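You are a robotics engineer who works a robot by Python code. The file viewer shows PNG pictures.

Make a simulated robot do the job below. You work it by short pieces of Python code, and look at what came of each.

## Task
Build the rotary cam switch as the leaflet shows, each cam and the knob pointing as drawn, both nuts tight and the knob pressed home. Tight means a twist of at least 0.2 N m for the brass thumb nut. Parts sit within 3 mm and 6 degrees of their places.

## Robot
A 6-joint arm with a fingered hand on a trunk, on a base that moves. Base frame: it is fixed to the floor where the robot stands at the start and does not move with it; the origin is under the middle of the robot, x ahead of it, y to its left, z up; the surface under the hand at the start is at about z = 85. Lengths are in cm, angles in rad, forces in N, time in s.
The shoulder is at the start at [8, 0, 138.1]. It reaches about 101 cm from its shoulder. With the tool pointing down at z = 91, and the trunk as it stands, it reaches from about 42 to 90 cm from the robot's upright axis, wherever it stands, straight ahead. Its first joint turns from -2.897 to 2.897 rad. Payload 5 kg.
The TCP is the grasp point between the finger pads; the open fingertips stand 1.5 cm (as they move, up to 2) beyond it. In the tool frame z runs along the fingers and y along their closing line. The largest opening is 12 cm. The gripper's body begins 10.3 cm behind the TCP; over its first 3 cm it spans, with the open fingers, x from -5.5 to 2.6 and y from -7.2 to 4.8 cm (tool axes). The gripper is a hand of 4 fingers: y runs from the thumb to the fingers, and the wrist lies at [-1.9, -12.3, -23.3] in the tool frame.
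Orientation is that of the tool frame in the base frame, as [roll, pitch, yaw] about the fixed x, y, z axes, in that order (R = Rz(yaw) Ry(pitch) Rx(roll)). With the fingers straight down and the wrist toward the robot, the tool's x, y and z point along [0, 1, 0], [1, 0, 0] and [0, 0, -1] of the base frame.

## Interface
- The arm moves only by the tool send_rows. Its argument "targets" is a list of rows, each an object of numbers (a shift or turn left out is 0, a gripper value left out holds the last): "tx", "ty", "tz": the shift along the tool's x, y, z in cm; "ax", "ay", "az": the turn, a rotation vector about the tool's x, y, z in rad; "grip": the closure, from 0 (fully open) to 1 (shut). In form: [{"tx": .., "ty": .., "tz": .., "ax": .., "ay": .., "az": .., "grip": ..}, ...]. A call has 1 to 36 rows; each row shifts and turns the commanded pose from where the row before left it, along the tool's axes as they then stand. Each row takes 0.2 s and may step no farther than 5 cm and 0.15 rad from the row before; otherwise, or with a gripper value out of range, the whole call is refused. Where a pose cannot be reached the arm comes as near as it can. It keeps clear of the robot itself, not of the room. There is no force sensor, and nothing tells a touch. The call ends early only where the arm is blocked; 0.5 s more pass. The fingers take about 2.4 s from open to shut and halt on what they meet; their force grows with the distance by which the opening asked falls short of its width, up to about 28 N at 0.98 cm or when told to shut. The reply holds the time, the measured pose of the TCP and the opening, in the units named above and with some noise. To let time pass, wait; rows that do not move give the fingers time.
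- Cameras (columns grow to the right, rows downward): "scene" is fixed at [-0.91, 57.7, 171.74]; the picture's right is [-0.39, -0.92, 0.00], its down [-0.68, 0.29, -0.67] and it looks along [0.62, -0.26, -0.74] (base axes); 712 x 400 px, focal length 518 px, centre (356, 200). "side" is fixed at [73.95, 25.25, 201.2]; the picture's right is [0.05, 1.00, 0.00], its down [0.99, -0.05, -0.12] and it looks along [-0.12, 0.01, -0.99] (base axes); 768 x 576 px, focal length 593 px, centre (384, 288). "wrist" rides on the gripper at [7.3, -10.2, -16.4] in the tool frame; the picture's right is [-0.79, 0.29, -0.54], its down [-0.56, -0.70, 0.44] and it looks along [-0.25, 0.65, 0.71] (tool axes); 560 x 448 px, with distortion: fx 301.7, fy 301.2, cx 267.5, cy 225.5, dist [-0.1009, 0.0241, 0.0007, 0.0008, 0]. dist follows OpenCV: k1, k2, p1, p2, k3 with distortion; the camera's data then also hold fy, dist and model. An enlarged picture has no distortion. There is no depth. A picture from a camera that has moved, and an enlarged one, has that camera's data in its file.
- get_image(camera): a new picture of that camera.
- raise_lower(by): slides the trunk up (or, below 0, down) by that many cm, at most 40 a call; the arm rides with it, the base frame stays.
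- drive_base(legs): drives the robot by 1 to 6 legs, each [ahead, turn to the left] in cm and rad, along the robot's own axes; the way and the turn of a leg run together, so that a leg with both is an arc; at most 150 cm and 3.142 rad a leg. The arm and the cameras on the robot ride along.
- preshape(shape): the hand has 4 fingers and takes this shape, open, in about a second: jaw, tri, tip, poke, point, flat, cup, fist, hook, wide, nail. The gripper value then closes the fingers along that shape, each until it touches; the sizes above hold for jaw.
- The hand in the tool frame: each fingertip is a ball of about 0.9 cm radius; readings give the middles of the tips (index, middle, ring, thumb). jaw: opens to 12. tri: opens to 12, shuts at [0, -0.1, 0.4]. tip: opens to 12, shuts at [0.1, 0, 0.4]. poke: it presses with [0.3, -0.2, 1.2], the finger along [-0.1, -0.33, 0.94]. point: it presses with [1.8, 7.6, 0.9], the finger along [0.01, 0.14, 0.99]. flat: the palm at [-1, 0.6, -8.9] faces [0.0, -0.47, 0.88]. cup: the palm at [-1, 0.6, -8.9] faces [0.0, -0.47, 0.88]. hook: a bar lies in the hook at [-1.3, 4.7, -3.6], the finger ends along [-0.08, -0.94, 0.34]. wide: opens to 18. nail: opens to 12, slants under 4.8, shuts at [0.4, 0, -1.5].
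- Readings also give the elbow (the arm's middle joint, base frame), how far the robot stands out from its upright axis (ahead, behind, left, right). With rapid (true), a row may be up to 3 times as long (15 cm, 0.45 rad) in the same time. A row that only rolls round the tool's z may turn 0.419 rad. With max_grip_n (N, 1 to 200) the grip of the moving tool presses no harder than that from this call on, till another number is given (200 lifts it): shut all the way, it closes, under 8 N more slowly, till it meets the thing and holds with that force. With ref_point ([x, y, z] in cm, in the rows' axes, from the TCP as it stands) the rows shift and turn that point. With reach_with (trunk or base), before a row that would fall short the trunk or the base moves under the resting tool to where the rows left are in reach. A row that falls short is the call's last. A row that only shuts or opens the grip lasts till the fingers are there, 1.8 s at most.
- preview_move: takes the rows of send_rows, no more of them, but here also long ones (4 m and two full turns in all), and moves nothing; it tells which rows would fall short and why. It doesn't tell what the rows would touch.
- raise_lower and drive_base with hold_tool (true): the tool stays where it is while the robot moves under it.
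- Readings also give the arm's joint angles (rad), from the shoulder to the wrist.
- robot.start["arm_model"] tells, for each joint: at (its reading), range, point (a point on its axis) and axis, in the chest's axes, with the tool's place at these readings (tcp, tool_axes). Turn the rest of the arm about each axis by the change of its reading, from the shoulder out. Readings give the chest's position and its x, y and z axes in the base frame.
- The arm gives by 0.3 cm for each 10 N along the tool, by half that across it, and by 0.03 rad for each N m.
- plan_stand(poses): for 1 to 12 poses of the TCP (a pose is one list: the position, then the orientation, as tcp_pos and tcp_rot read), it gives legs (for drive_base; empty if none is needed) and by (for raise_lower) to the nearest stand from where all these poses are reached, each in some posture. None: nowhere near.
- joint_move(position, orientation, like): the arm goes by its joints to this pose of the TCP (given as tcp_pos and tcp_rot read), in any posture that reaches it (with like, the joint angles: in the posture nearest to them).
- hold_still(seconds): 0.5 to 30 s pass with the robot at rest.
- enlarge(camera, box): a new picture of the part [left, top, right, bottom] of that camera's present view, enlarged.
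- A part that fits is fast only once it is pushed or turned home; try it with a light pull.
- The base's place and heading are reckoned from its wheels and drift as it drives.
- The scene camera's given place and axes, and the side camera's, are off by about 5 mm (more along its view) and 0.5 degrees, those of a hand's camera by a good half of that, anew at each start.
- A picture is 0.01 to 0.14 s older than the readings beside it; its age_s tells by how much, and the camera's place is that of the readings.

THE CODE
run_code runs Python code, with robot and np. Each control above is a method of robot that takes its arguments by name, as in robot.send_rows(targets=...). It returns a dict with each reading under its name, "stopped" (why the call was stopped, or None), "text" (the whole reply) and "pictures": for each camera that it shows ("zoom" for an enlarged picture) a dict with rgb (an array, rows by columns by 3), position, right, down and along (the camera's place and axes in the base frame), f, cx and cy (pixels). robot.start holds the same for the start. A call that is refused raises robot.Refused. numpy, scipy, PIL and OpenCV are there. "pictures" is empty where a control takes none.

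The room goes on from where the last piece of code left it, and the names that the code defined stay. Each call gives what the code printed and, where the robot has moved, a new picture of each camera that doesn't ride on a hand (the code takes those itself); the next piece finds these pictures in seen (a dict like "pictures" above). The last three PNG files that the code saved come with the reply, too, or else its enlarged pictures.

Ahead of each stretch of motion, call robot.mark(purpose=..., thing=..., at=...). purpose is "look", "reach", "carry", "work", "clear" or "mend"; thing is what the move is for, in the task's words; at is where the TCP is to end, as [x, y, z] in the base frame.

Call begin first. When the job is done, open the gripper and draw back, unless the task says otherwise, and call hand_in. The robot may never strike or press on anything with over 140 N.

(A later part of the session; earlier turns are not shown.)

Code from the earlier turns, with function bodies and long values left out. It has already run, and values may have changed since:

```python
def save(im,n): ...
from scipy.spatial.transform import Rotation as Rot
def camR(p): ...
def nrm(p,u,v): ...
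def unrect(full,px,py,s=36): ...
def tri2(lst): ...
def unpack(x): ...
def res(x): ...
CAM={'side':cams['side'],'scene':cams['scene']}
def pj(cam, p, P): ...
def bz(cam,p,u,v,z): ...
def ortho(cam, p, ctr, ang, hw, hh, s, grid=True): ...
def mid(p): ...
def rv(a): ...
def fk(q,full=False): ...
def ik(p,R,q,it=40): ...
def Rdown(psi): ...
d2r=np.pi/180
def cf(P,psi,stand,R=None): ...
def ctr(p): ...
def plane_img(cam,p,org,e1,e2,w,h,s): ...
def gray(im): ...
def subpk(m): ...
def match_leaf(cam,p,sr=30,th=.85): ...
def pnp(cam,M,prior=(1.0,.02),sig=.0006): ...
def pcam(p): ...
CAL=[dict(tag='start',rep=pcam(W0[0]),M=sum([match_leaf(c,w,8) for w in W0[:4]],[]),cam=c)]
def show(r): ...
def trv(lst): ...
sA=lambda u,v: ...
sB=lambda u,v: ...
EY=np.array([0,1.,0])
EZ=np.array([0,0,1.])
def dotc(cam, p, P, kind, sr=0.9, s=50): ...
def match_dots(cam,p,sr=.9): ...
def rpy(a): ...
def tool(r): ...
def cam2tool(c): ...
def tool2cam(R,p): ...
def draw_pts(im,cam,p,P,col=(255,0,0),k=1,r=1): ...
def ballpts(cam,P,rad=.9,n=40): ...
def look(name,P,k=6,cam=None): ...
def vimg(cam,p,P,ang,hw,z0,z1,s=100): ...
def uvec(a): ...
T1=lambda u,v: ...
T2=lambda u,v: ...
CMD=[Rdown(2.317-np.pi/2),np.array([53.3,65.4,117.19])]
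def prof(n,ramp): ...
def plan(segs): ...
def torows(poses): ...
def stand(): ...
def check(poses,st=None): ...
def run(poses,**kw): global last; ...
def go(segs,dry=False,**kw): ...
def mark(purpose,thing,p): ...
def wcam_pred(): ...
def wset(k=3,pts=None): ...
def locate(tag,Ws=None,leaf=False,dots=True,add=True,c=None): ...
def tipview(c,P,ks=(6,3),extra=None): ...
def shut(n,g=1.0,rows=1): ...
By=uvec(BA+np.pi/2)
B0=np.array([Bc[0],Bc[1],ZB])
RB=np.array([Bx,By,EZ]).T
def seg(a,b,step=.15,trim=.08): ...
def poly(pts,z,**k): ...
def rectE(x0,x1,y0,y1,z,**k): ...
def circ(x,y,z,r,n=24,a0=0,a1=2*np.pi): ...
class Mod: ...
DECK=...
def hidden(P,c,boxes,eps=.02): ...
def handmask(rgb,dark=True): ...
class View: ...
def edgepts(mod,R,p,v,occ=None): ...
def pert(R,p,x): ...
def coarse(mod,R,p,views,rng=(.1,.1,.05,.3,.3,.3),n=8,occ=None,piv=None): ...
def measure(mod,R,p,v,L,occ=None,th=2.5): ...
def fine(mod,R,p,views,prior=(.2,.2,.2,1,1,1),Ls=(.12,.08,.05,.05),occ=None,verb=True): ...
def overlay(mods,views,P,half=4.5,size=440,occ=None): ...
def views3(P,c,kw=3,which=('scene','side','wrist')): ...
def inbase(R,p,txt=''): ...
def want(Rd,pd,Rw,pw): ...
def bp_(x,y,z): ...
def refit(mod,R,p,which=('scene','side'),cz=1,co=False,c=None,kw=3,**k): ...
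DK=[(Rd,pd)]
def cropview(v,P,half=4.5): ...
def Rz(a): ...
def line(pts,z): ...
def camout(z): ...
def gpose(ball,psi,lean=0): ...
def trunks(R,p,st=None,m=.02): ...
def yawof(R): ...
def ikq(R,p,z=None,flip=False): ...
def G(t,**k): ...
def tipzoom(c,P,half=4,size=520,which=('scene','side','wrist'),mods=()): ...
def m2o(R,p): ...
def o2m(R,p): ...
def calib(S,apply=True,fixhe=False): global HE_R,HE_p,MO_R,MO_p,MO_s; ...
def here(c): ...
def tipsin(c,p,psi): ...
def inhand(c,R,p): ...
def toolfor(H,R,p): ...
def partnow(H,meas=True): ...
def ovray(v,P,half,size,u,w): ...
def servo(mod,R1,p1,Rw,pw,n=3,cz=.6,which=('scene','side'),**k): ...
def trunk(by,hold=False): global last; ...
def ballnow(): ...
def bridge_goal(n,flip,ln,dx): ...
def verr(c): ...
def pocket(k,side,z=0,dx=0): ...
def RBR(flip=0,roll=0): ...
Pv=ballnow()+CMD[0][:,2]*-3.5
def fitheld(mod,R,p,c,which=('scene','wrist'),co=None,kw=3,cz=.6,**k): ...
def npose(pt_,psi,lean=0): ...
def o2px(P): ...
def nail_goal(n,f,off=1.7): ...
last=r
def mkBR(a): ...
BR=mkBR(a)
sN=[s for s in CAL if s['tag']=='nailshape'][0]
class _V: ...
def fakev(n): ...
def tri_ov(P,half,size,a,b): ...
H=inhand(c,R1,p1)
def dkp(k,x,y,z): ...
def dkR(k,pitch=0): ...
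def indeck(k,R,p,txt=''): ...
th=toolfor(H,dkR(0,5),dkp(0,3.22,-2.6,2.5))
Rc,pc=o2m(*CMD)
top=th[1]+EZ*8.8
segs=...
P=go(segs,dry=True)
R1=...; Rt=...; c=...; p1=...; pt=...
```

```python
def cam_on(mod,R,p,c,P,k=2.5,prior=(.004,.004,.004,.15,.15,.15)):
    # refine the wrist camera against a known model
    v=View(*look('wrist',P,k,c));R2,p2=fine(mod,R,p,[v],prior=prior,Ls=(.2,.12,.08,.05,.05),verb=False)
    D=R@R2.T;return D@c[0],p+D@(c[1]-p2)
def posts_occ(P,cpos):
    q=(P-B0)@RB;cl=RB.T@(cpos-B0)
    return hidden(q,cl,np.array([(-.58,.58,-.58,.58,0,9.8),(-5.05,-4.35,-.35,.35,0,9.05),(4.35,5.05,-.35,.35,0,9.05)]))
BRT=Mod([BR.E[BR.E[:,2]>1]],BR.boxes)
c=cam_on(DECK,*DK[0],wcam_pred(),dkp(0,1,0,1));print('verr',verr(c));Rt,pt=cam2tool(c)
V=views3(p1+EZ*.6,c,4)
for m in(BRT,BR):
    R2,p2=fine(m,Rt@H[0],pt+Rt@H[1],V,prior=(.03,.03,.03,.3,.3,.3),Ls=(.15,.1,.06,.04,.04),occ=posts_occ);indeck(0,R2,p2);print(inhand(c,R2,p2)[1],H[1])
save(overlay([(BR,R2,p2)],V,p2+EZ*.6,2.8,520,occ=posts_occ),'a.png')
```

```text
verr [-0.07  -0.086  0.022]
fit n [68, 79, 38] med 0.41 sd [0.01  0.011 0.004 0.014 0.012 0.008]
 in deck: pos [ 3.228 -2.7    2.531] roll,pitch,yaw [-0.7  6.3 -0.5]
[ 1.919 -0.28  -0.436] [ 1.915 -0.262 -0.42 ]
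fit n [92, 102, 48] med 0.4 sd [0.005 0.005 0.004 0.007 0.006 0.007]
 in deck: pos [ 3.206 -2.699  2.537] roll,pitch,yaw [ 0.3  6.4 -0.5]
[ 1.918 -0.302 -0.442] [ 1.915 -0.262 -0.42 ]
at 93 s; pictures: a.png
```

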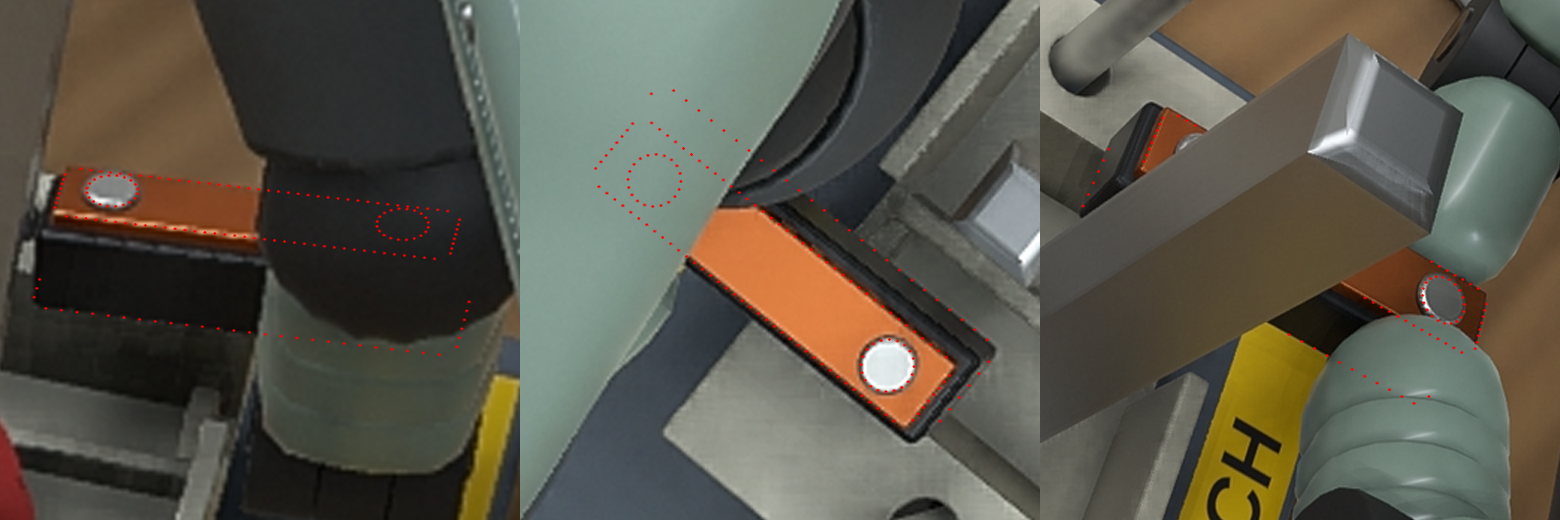

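```python
def held(mod,H,k,cz=.6,prior=(.03,.03,.03,.3,.3,.3),which=('scene','side','wrist'),txt=''):
    c=cam_on(DECK,*DK[k],wcam_pred(),dkp(k,0,0,1));Rt,pt=cam2tool(c);R,p=Rt@H[0],pt+Rt@H[1]
    V=views3(p+EZ*cz,c,4,which);R,p=fine(mod,R,p,V,prior=prior,Ls=(.15,.1,.06,.04,.04),occ=posts_occ,verb=False)
    indeck(k,R,p,txt);print('  verr',verr(c),'slip',inhand(c,R,p)[1]-H[1],Rot.from_matrix(H[0].T@inhand(c,R,p)[0]).as_rotvec()/d2r);return R,p,V,c
R1,p1=R2,p2;H=inhand(c,R1,p1)
go([dict(**want(R1,p1,dkR(0,6.5),dkp(0,3.2,-2.6,1.55)),n=3,ramp=1),dict(**want(R1,p1,dkR(0,6.5),dkp(0,3.27,-2.45,1.12)),n=2,ov=1)])
R1,p1,V,c=held(BR,H,0)
save(overlay([(BR,R1,p1)],V,p1+EZ*.6,3.2,500,occ=posts_occ),'a.png')
```

```text
t 94.2 rows 4 tcpM [78.268 -8.081 87.644] meas-cmd [ 0.13   0.084 -0.245] [ 0.009 -0.003  0.   ] gap 0.62 trunk 138.21
 in deck: pos [ 3.225 -2.457  1.079] roll,pitch,yaw [-0.1  6.2  0.2]
  verr [-0.104 -0.064 -0.02 ] slip [0.005 0.01  0.006] [-0.097 -0.053 -0.224]
at 94 s; pictures: scene, side, a.png
```

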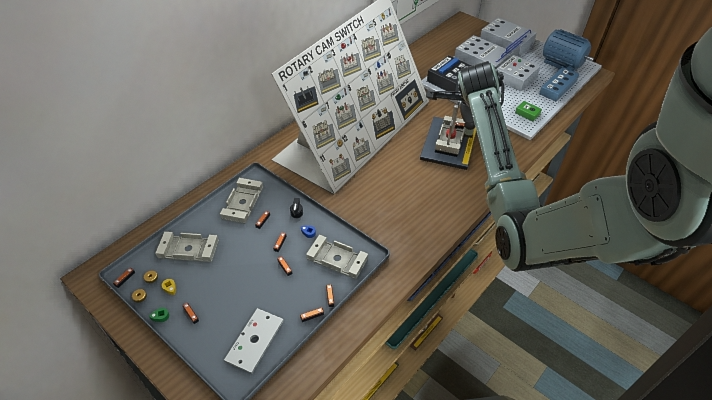

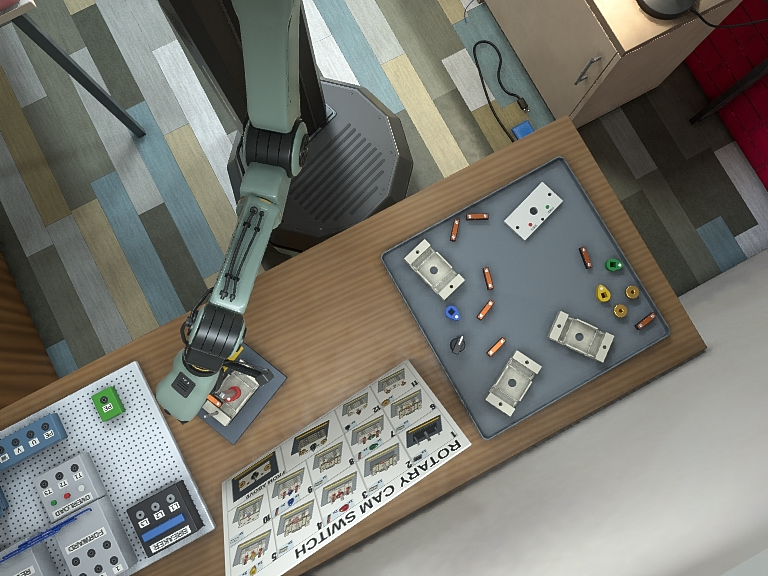

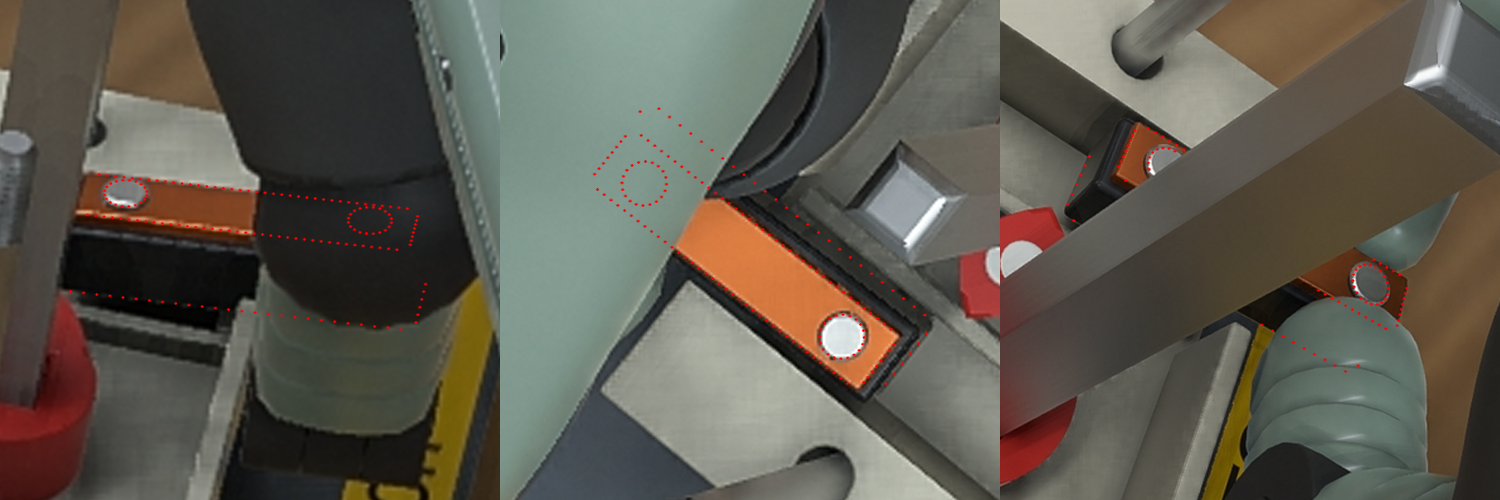

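```python
go([dict(**want(R1,p1,dkR(0,6.5),dkp(0,3.285,-2.27,.76)),n=2)])
R1,p1,V,c=held(BR,H,0);print(last['fingertips'])
save(overlay([(BR,R1,p1),(DECK,*DK[0])],V,p1+EZ*.6,3.2,500,occ=posts_occ),'a.png')
```

```text
t 95.1 rows 2 tcpM [78.25  -8.24  87.263] meas-cmd [-0.052 -0.178 -0.314] [ 0.002 -0.004 -0.006] gap 0.62 trunk 138.21
 in deck: pos [ 3.321 -2.073  0.724] roll,pitch,yaw [0.3 2.8 0.5]
  verr [ 0.142 -0.068 -0.288] slip [ 0.063 -0.096 -0.166] [ 1.872 -1.648 -0.105]
[[0.61, 1.15, -1.37], [-1.1, -0.38, -6.82], [-3.38, -0.56, -7.63], [0.32, -1.5, -1.71]]
at 95 s; pictures: scene, side, a.png
```

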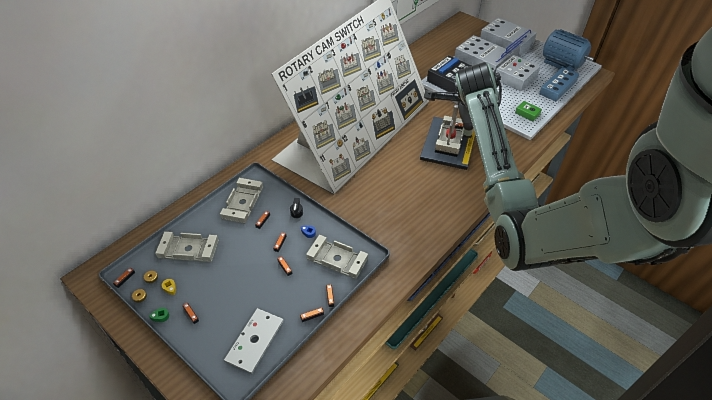

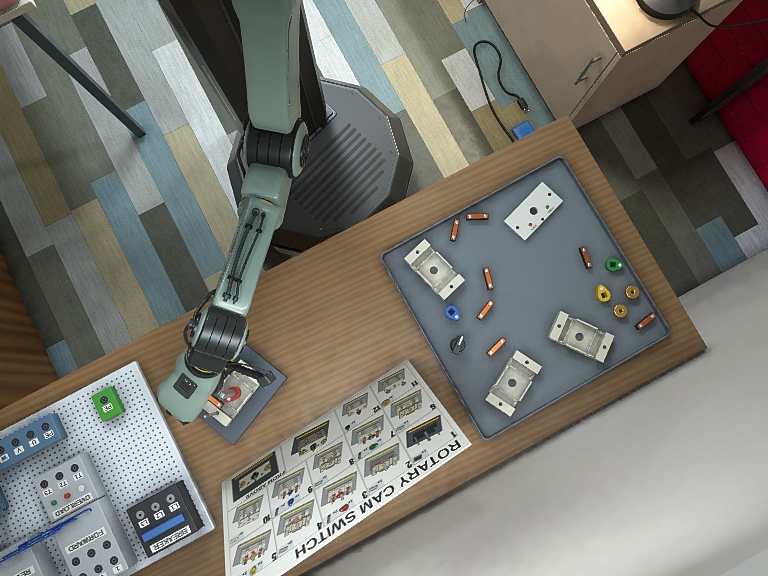

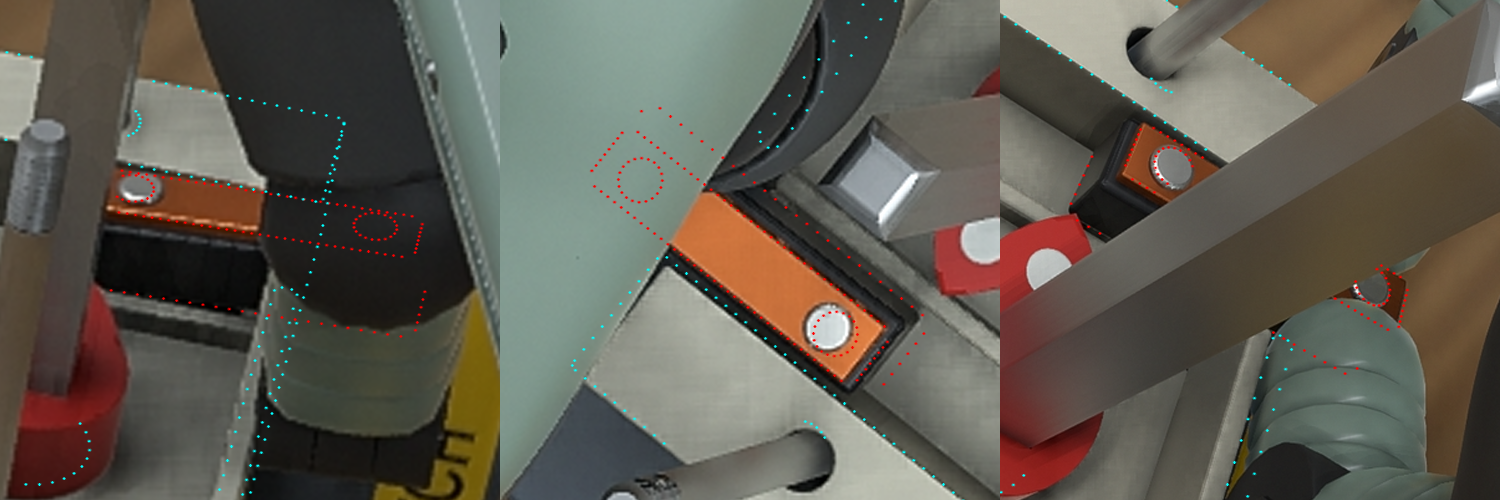

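```python
def deckfit(k,verb=True):
    R,p=DK[k];V=views3(p+EZ,None,3,('scene','side'));R0=Rz(yawof(R))
    R,p=coarse(DECK,R0,p,V,rng=(.001,.001,.01,.1,.1,.01),n=3,occ=posts_occ)
    R,p=fine(DECK,R,p,V,prior=(.002,.002,.03,.2,.2,.02),occ=posts_occ,verb=False);DK[k]=(R,p)
    if verb:inbase(R,p,'deck')
deckfit(0)
R1,p1,V,c=held(BR,H,0,prior=(.03,.1,.03,.3,.3,.3))
save(overlay([(BR,R1,p1),(DECK,*DK[0])],V,p1+EZ*.6,3.2,500,occ=posts_occ),'a.png')
```

```text
deck in base frame: pos [ 0.007  0.008 -0.004] rpy deg [-0.04 -0.04  0.9 ]
 in deck: pos [ 3.262 -2.346  0.823] roll,pitch,yaw [-0.4  4.7 -0.9]
  verr [-0.091 -0.079  0.003] slip [ 0.045  0.011 -0.038] [-0.176 -1.817 -0.06 ]
at 95 s; pictures: a.png
```

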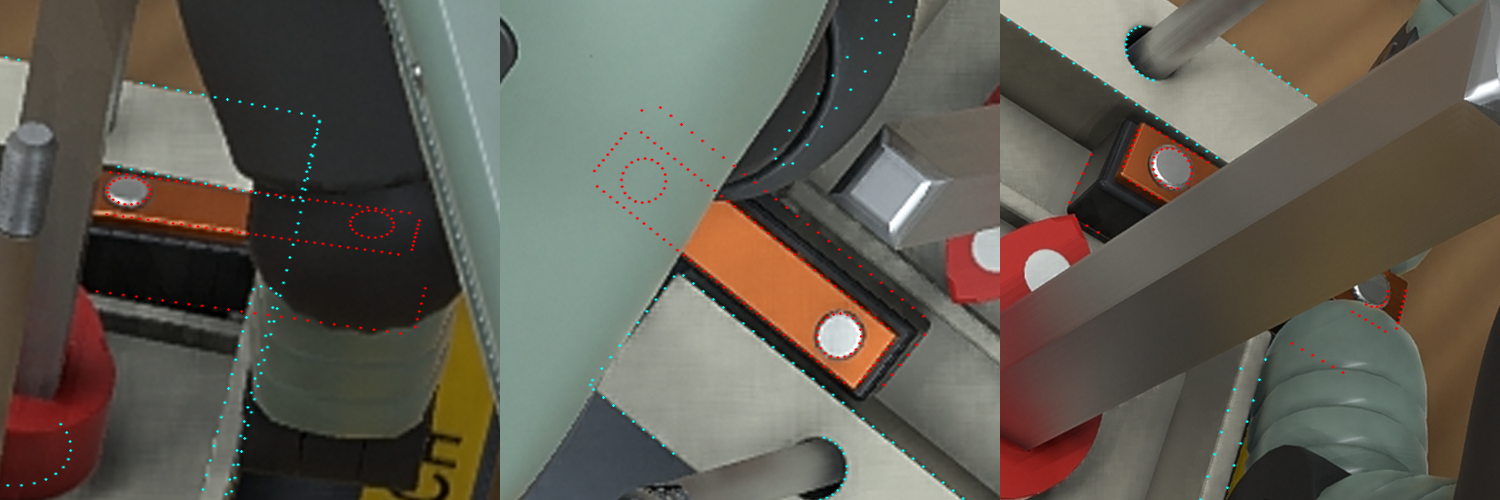

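```python
mark('clear','contact bridge',o2m(*CMD)[1]-By*2)
run([(CMD[0],CMD[1],.82)])
def lying(k,R,p,prior=(.03,.1,.05,.3,.3,.3),co=(.02,.1,.03,.08,.2,.15),which=('scene','side','wrist'),txt=''):
    c=cam_on(DECK,*DK[k],wcam_pred(),dkp(k,0,0,1));V=views3(p+EZ*.6,c,4,which)
    if co:
        Rk_=dkR(k);rg=np.r_[np.abs(Rk_@np.array(co[:3])),np.abs(Rk_@np.array(co[3:]))];R,p=coarse(BRT,R,p,V,rng=rg,n=6,occ=posts_occ)
    R,p=fine(BRT,R,p,V,prior=(.05,.05,.05,.3,.3,.3),Ls=(.1,.06,.04,.04),occ=posts_occ,verb=False);indeck(k,R,p,txt);return R,p,V,c
deckfit(0)
R1,p1,V,c=lying(0,R1,p1)
save(overlay([(BR,R1,p1),(DECK,*DK[0])],V,p1+EZ*.6,3.2,450,occ=posts_occ),'a.png')
```

```text
t 96.6 rows 1 tcpM [78.221 -8.261 87.253] meas-cmd [-0.082 -0.198 -0.324] [ 0.003 -0.005 -0.006] gap 2.22 trunk 138.21
deck in base frame: pos [ 0.008  0.007 -0.007] rpy deg [-0.07 -0.06  0.88]
 in deck: pos [ 3.294 -2.359  0.824] roll,pitch,yaw [-2.3  0.7 -1.4]
at 97 s; pictures: scene, side, a.png
```

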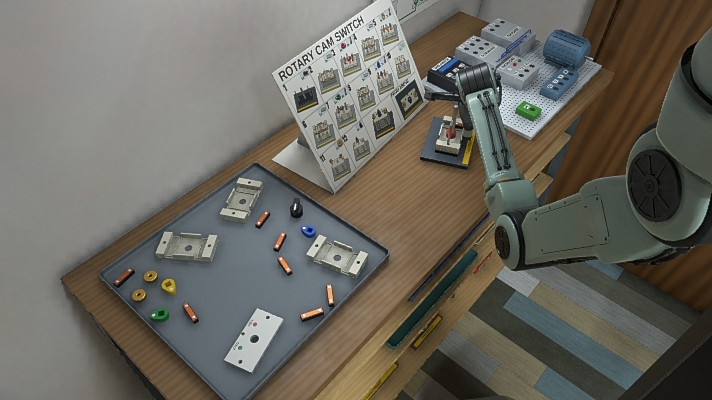

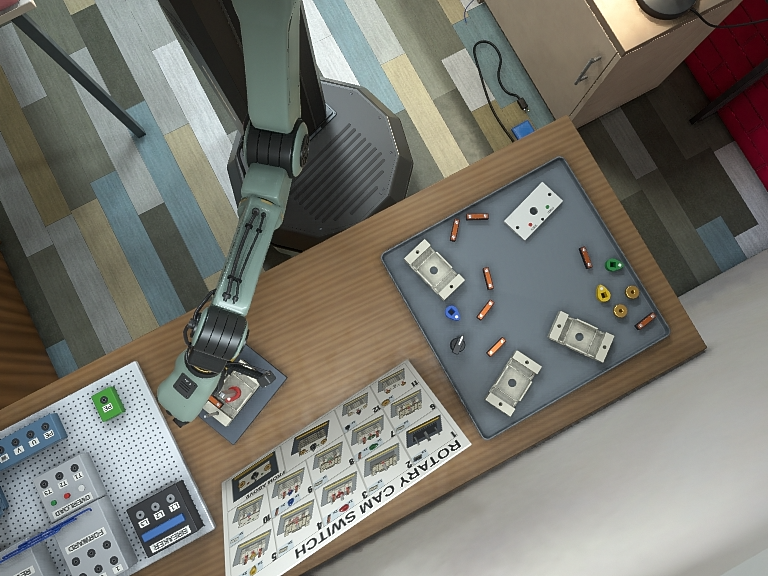

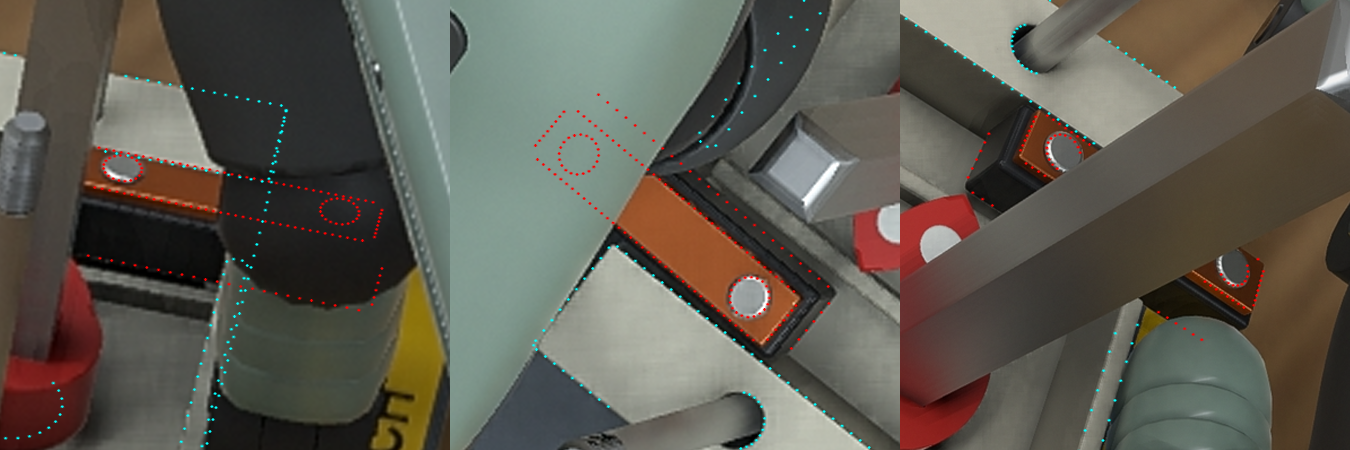

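```python
def ipose(k,xyz,tip,lean=5):
    R=Rdown(yawof(DK[k][0]))@rv(EY*lean*d2r);return R,dkp(k,*xyz)-R@np.array(tip)
def tipdeck(k,c,i=0):
    Rt,pt=cam2tool(c);q=Rz(yawof(DK[k][0])).T@(pt+Rt@np.array(last['fingertips'][i])-DK[k][1]);return q
err=verr(c);Rc,pc=o2m(*CMD)
t1=ipose(0,(3.2,-6.0,1.7),(0.05,5.2,.45));mark('reach','contact bridge',t1[1])
segs=[dict(R=Rc,p=pc-By*2.1+EZ*.6,n=3,ramp=1),dict(R=t1[0],p=t1[1]-err,g=.3,n=6,ov=1)]
go(segs);print(last['fingertips'])
R1,p1,V,c=lying(0,R1,p1,co=None);print(tipdeck(0,c),tipdeck(0,c,3),verr(c))
save(tipzoom(c,dkp(0,3.2,-4,2),half=4.5,size=480),'a.png')
```

```text
t 98.7 rows 8 tcpM [73.035 -5.874 89.049] meas-cmd [-0.034 -0.004 -0.166] [ 0.002 -0.002 -0.002] gap 6.38 trunk 138.21
[[-0.09, 4.3, 0.11], [-1.13, -0.49, -5.64], [-3.27, -0.88, -6.5], [-0.09, -4.4, -0.11]]
 in deck: pos [ 3.271 -2.352  0.814] roll,pitch,yaw [-1.1  0.4 -1.5]
[ 2.305 -6.174  2.067] [-6.395 -6.169  2.287] [-0.123 -0.095  0.033]
at 99 s; pictures: scene, side, a.png
```

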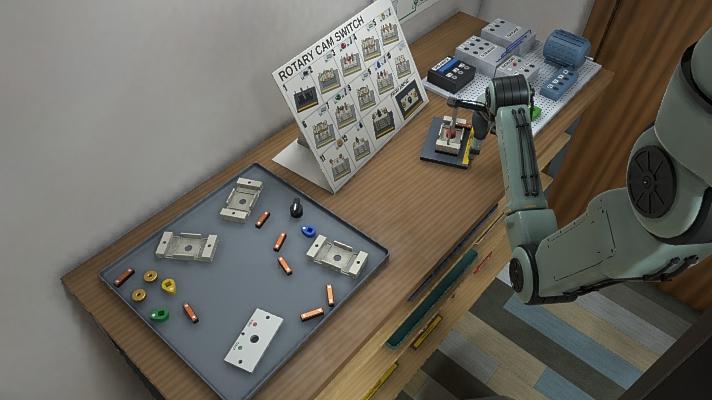

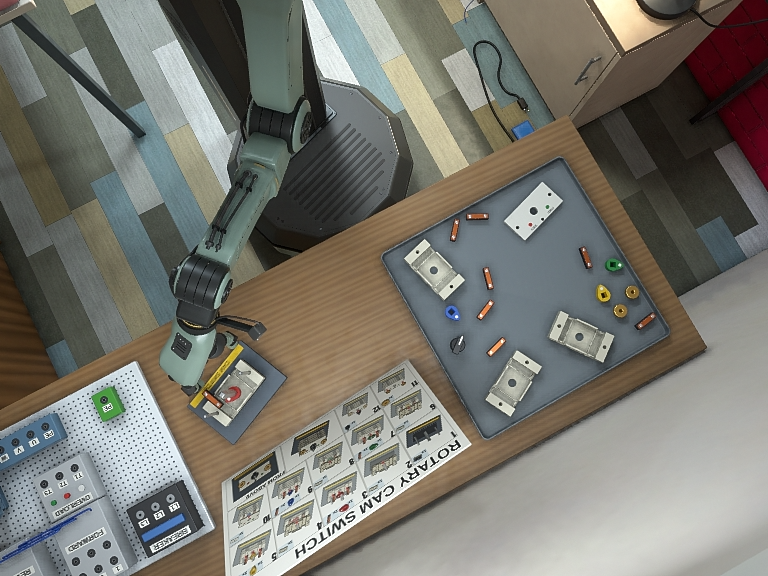

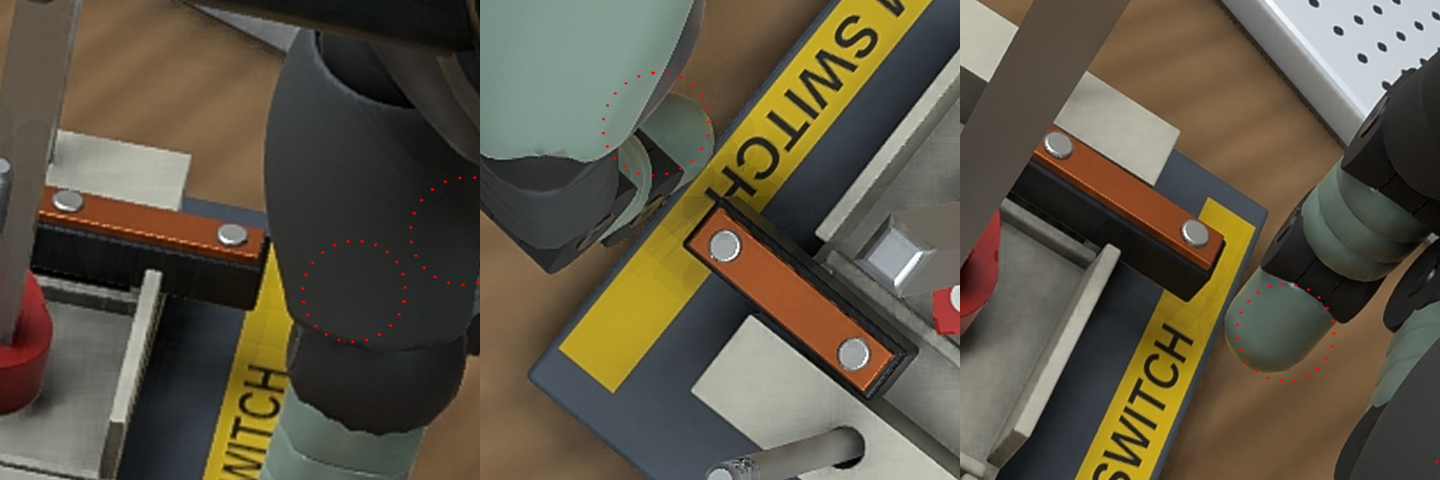

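```python
last=robot.hold_still(seconds=0.5);print(last['fingertips'],last['finger_gap'])
def tipto(k,c,xyz,i=0):
    q=tipdeck(k,c,i);Rc,pc=o2m(*CMD);return dict(R=Rc,p=pc+Rz(yawof(DK[k][0]))@(np.array(xyz)-q))
mark('work','contact bridge',tipto(0,c,(3.05,-3.0,1.8))['p'])
go([dict(**tipto(0,c,(3.2,-5.75,1.75)),n=2),dict(**tipto(0,c,(3.12,-3.7,1.8)),n=6,ramp=1)])
R1,p1,V,c=lying(0,dkR(0,5.5),dkp(0,3.27,-.62,.62),co=(.03,.05,.03,.1,.3,.15));print(tipdeck(0,c),verr(c))
save(overlay([(BR,R1,p1),(DECK,*DK[0])],V,p1+EZ*.6-By,3.8,480,occ=posts_occ),'a.png')
```

```text
[[0.01, 5.06, 0.51], [-1.13, -0.49, -5.64], [-3.27, -0.88, -6.5], [0.02, -5.16, 0.45]] 8.36
t 101.2 rows 8 tcpM [74.593 -4.099 89.274] meas-cmd [-0.026  0.017 -0.064] [ 0.002 -0.002 -0.002] gap 8.37 trunk 138.21
 in deck: pos [ 3.284 -0.645  0.634] roll,pitch,yaw [-0.7  6.  -1.8]
[ 3.079 -3.668  1.828] [-0.133 -0.043  0.063]
at 101 s; pictures: scene, side, a.png
```

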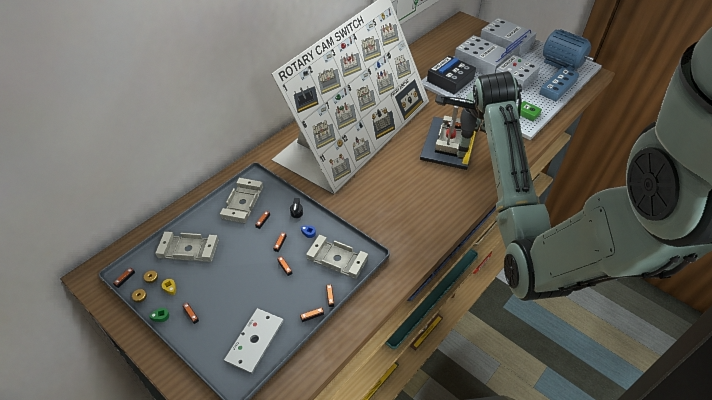

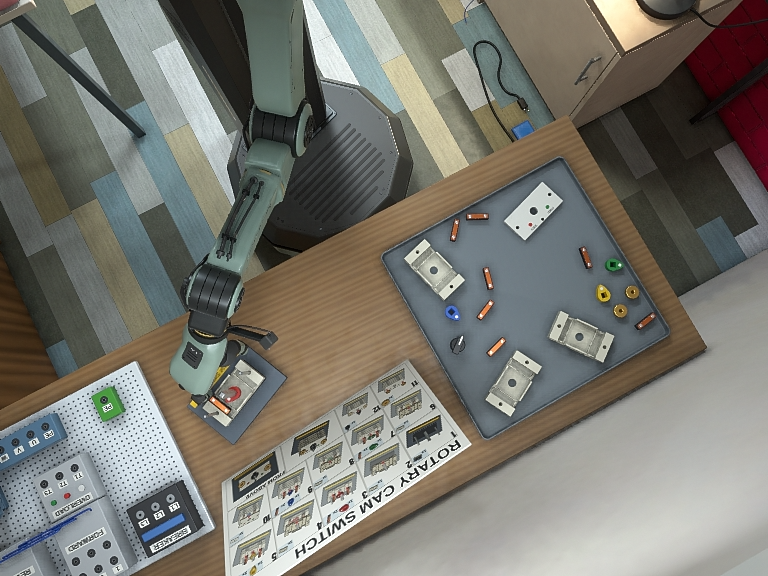

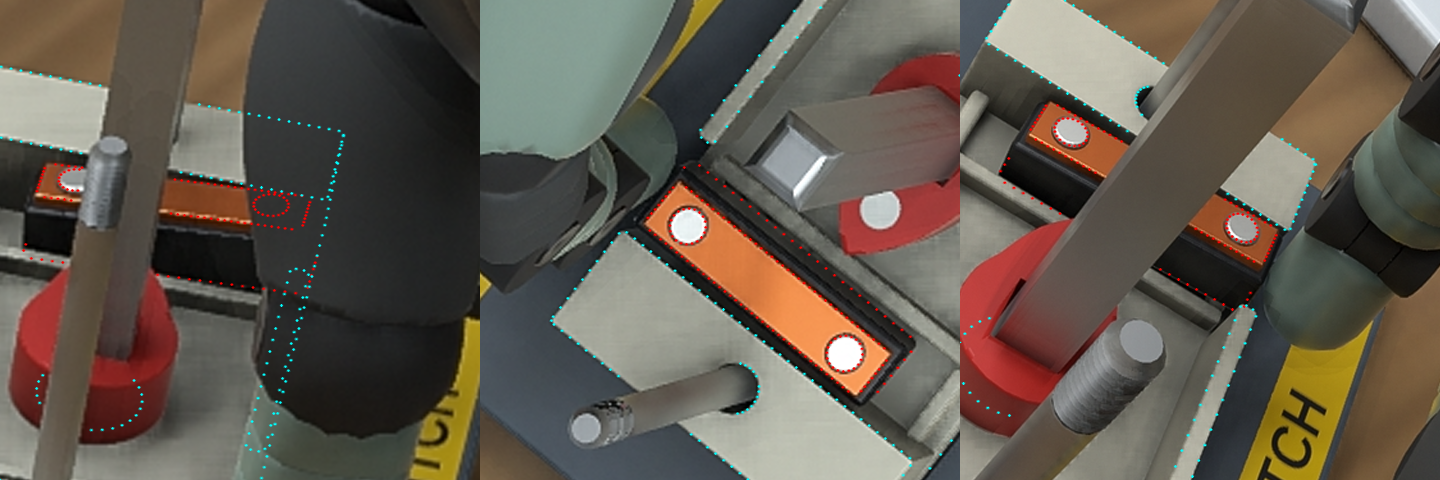

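```python
go([dict(**tipto(0,c,(3.06,-2.98,1.8)),n=3,ramp=1),dict(**tipto(0,c,(3.06,-4.3,1.85)),n=3,ramp=1)])
deckfit(0)
R1,p1,V,c=lying(0,dkR(0,0),dkp(0,3.27,0,.42),co=(.03,.05,.03,.1,.15,.15));print(tipdeck(0,c),verr(c))
save(overlay([(BR,R1,p1),(DECK,*DK[0])],V,p1+EZ*.6-By,3.8,480,occ=posts_occ),'a.png')
```

```text
t 102.7 rows 6 tcpM [74.358 -4.523 89.143] meas-cmd [ 0.161  0.061 -0.217] [ 0.002 -0.003 -0.002] gap 8.36 trunk 138.21
deck in base frame: pos [ 0.006  0.009 -0.008] rpy deg [-0.04 -0.03  0.91]
 in deck: pos [ 3.301 -0.249  0.61 ] roll,pitch,yaw [-0.8  5.4 -1.5]
[ 3.068 -4.249  1.756] [-0.094 -0.008 -0.03 ]
at 103 s; pictures: scene, side, a.png
```

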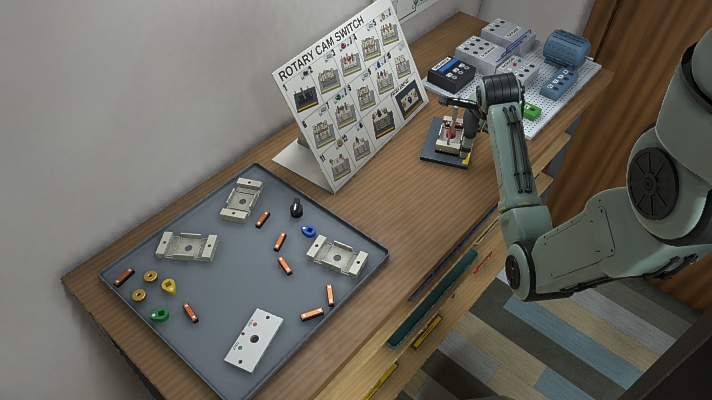

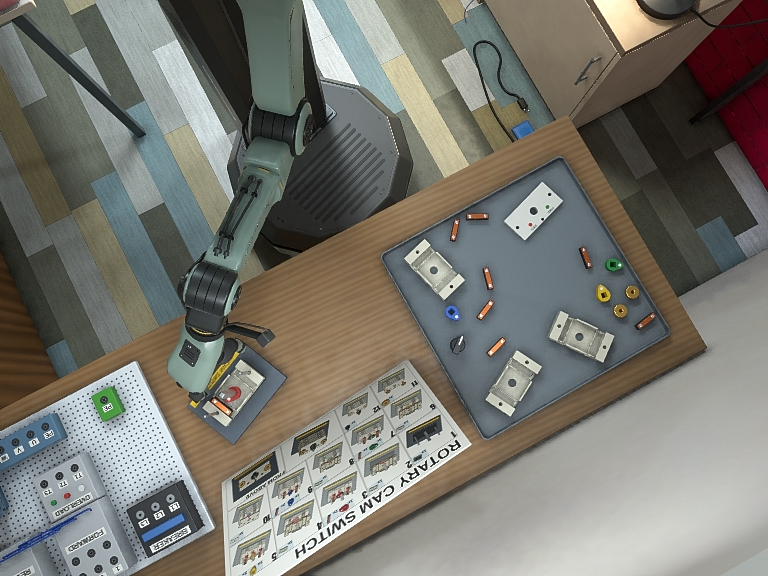

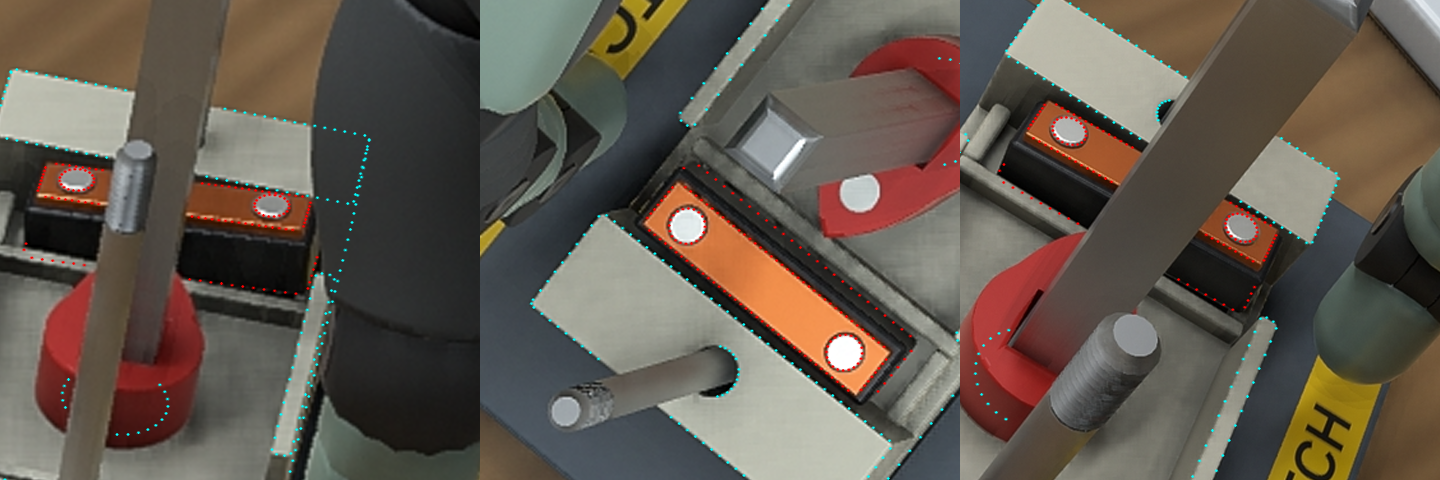

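```python
mark('mend','contact bridge',tipto(0,c,(3.02,-3.0,1.8))['p'])
go([dict(**tipto(0,c,(3.02,-2.98,1.82)),n=4,ramp=1.5)])
R1,p1,V,c=lying(0,dkR(0,2),dkp(0,3.27,-.05,.5),co=(.03,.06,.03,.1,.15,.15));print(tipdeck(0,c),verr(c),last['fingertips'])
save(overlay([(BR,R1,p1),(DECK,*DK[0])],V,p1+EZ*.6-By,3.8,480,occ=posts_occ),'a.png')
```

```text
t 103.7 rows 4 tcpM [74.818 -3.775 89.255] meas-cmd [-0.163 -0.188 -0.168] [ 0.002  0.    -0.004] gap 8.34 trunk 138.21
 in deck: pos [3.323 0.03  0.587] roll,pitch,yaw [-1.   5.6 -1.8]
[ 3.101 -3.021  2.03 ] [-0.035  0.03   0.049] [[-0.08, 5.12, 0.36], [-1.13, -0.49, -5.64], [-3.27, -0.88, -6.5], [0.02, -5.16, 0.45]]
at 104 s; pictures: scene, side, a.png
```

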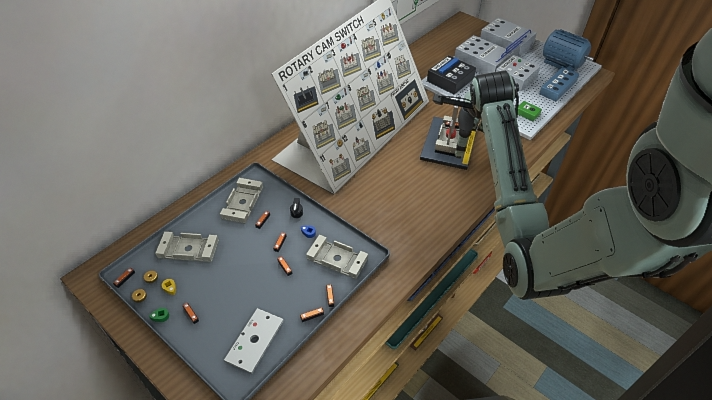

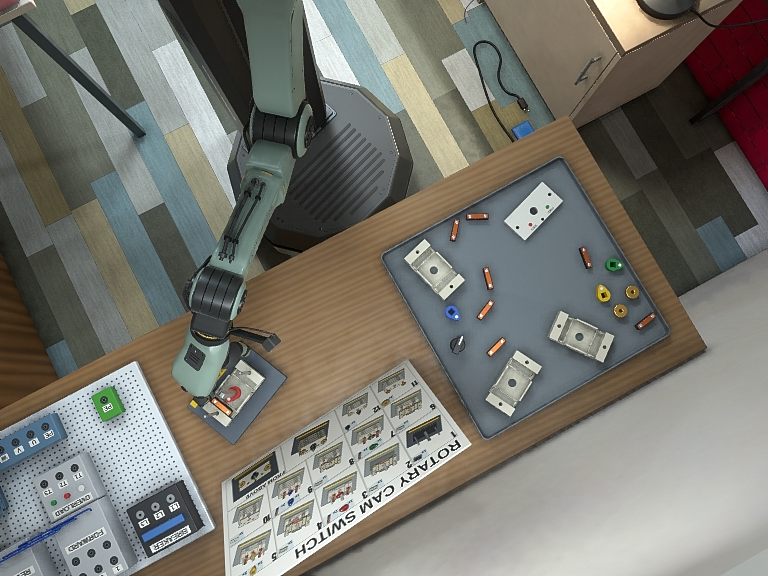

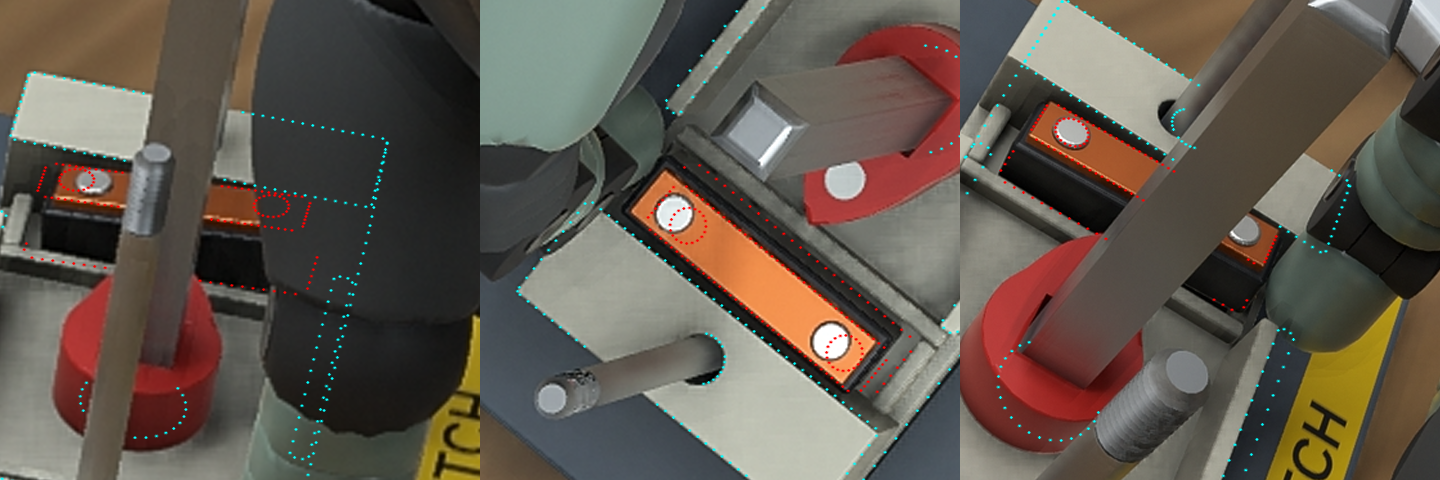

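```python
def ipose(k,xyz,tip=(-.05,6.6,.44),yaw=66):
    R=Rdown(yawof(DK[k][0])+yaw*d2r);return R,dkp(k,*xyz)-R@np.array(tip)
err=np.array([-.1,-.03,0.]);Rc,pc=o2m(*CMD)
def arc(k,xyz0,xyz1,tip0,tip1,y0,y1,n,g0,g1,err):
    out=[];s=prof(n,2)
    for f in s[1:]:
        R,p=ipose(k,np.array(xyz0)*(1-f)+np.array(xyz1)*f,np.array(tip0)*(1-f)+np.array(tip1)*f,y0+(y1-y0)*f);out.append((*m2o(R,p-err),g0+(g1-g0)*f))
    return out
go([dict(R=Rc,p=pc-By*1.0,n=2)]) if False else None
P=plan([dict(R=Rc,p=pc-By*1.5,n=2),dict(R=ipose(0,(3.05,-4.7,1.8),(0,5.1,.5),0)[0],p=ipose(0,(3.05,-5.0,1.8),(0,5.1,.5),0)[1]-err,n=2,ov=1)])
P+=arc(0,(3.05,-5.0,1.8),(2.95,-4.4,1.65),(0,5.1,.5),(-.05,6.6,.44),0,66,11,.3,0,err)
print(check(P),max(np.linalg.norm([r['ax'],r['ay'],r['az']]) for r in torows(P)))
run(P,max_grip_n=20);print(last['fingertips'])
def cam_on(mod,R,p,c,P,k=2.5,prior=(.004,.004,.004,.2,.2,.2),rng=.2):
    v=View(*look('wrist',P,k,c));R2,p2=coarse(mod,R,p,[v],rng=(.001,.001,.001,rng,rng,rng),n=4,occ=posts_occ)
    R2,p2=fine(mod,R2,p2,[v],prior=prior,Ls=(.12,.08,.05,.05),verb=False,occ=posts_occ)
    D=R@R2.T;return D@c[0],p+D@(c[1]-p2)
R1,p1,V,c=lying(0,dkR(0,5.4),dkp(0,3.3,-.25,.61),co=None);print(tipdeck(0,c),verr(c))
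save(tipzoom(c,dkp(0,3.2,-3,2),half=4,size=480,mods=[(DECK,*DK[0])]),'a.png')
```

```text
(np.float64(0.4125409969994427), np.float64(100.34859636780538)) 0.1279908118129176
t 107.0 rows 14 tcpM [ 71.882 -10.671  88.978] meas-cmd [-0.074  0.003 -0.174] [ 0.006 -0.001 -0.005] gap 11.52 trunk 138.21
[[0.01, 6.78, 0.27], [-1.13, -0.49, -5.64], [-3.27, -0.88, -6.5], [-0.02, -7.01, 0.23]]
 in deck: pos [ 3.315 -0.237  0.604] roll,pitch,yaw [-1.2  5.3 -1.6]
[ 2.97  -4.286  1.86 ] [-0.143 -0.098  0.033]
at 107 s; pictures: scene, side, a.png
```

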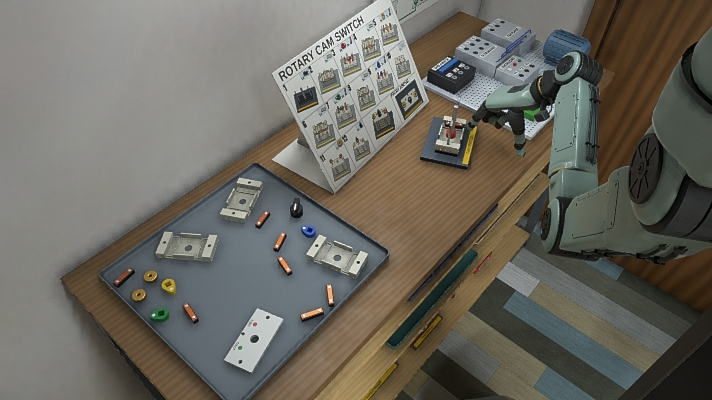

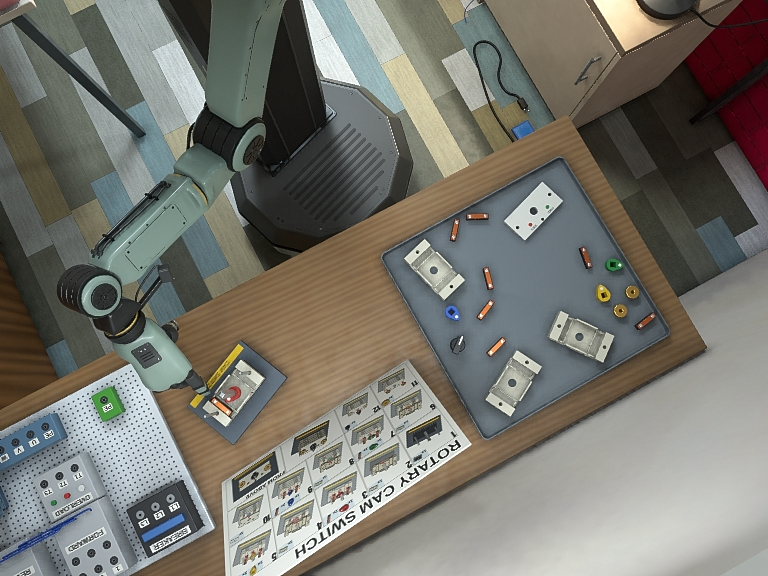

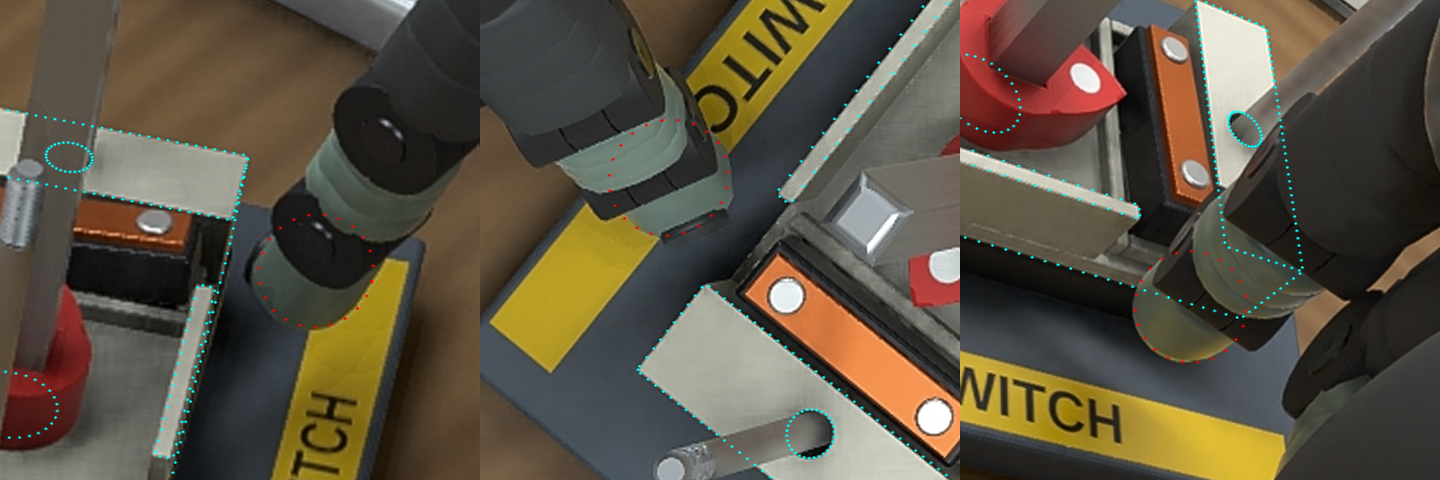

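```python
go([dict(**tipto(0,c,(2.98,-3.22,1.62)),n=4,ramp=1.5)])
R1,p1,V,c=lying(0,dkR(0,2),dkp(0,3.27,-.02,.5),co=(.03,.06,.03,.1,.15,.15));print(tipdeck(0,c),verr(c),last['fingertips'])
save(overlay([(BR,R1,p1),(DECK,*DK[0])],V,p1+EZ*.6-By,3.8,480,occ=posts_occ),'a.png')
```

```text
t 108.1 rows 4 tcpM [72.532 -9.869 88.83 ] meas-cmd [-0.118 -0.004 -0.082] [ 0.006 -0.001 -0.003] gap 11.52 trunk 138.21
 in deck: pos [3.321 0.026 0.405] roll,pitch,yaw [-1.3  0.2 -1.5]
[ 2.922 -3.232  1.652] [-0.191 -0.078  0.072] [[0.01, 6.78, 0.27], [-1.13, -0.49, -5.64], [-3.27, -0.88, -6.5], [-0.02, -7.01, 0.23]]
at 108 s; pictures: scene, side, a.png
```

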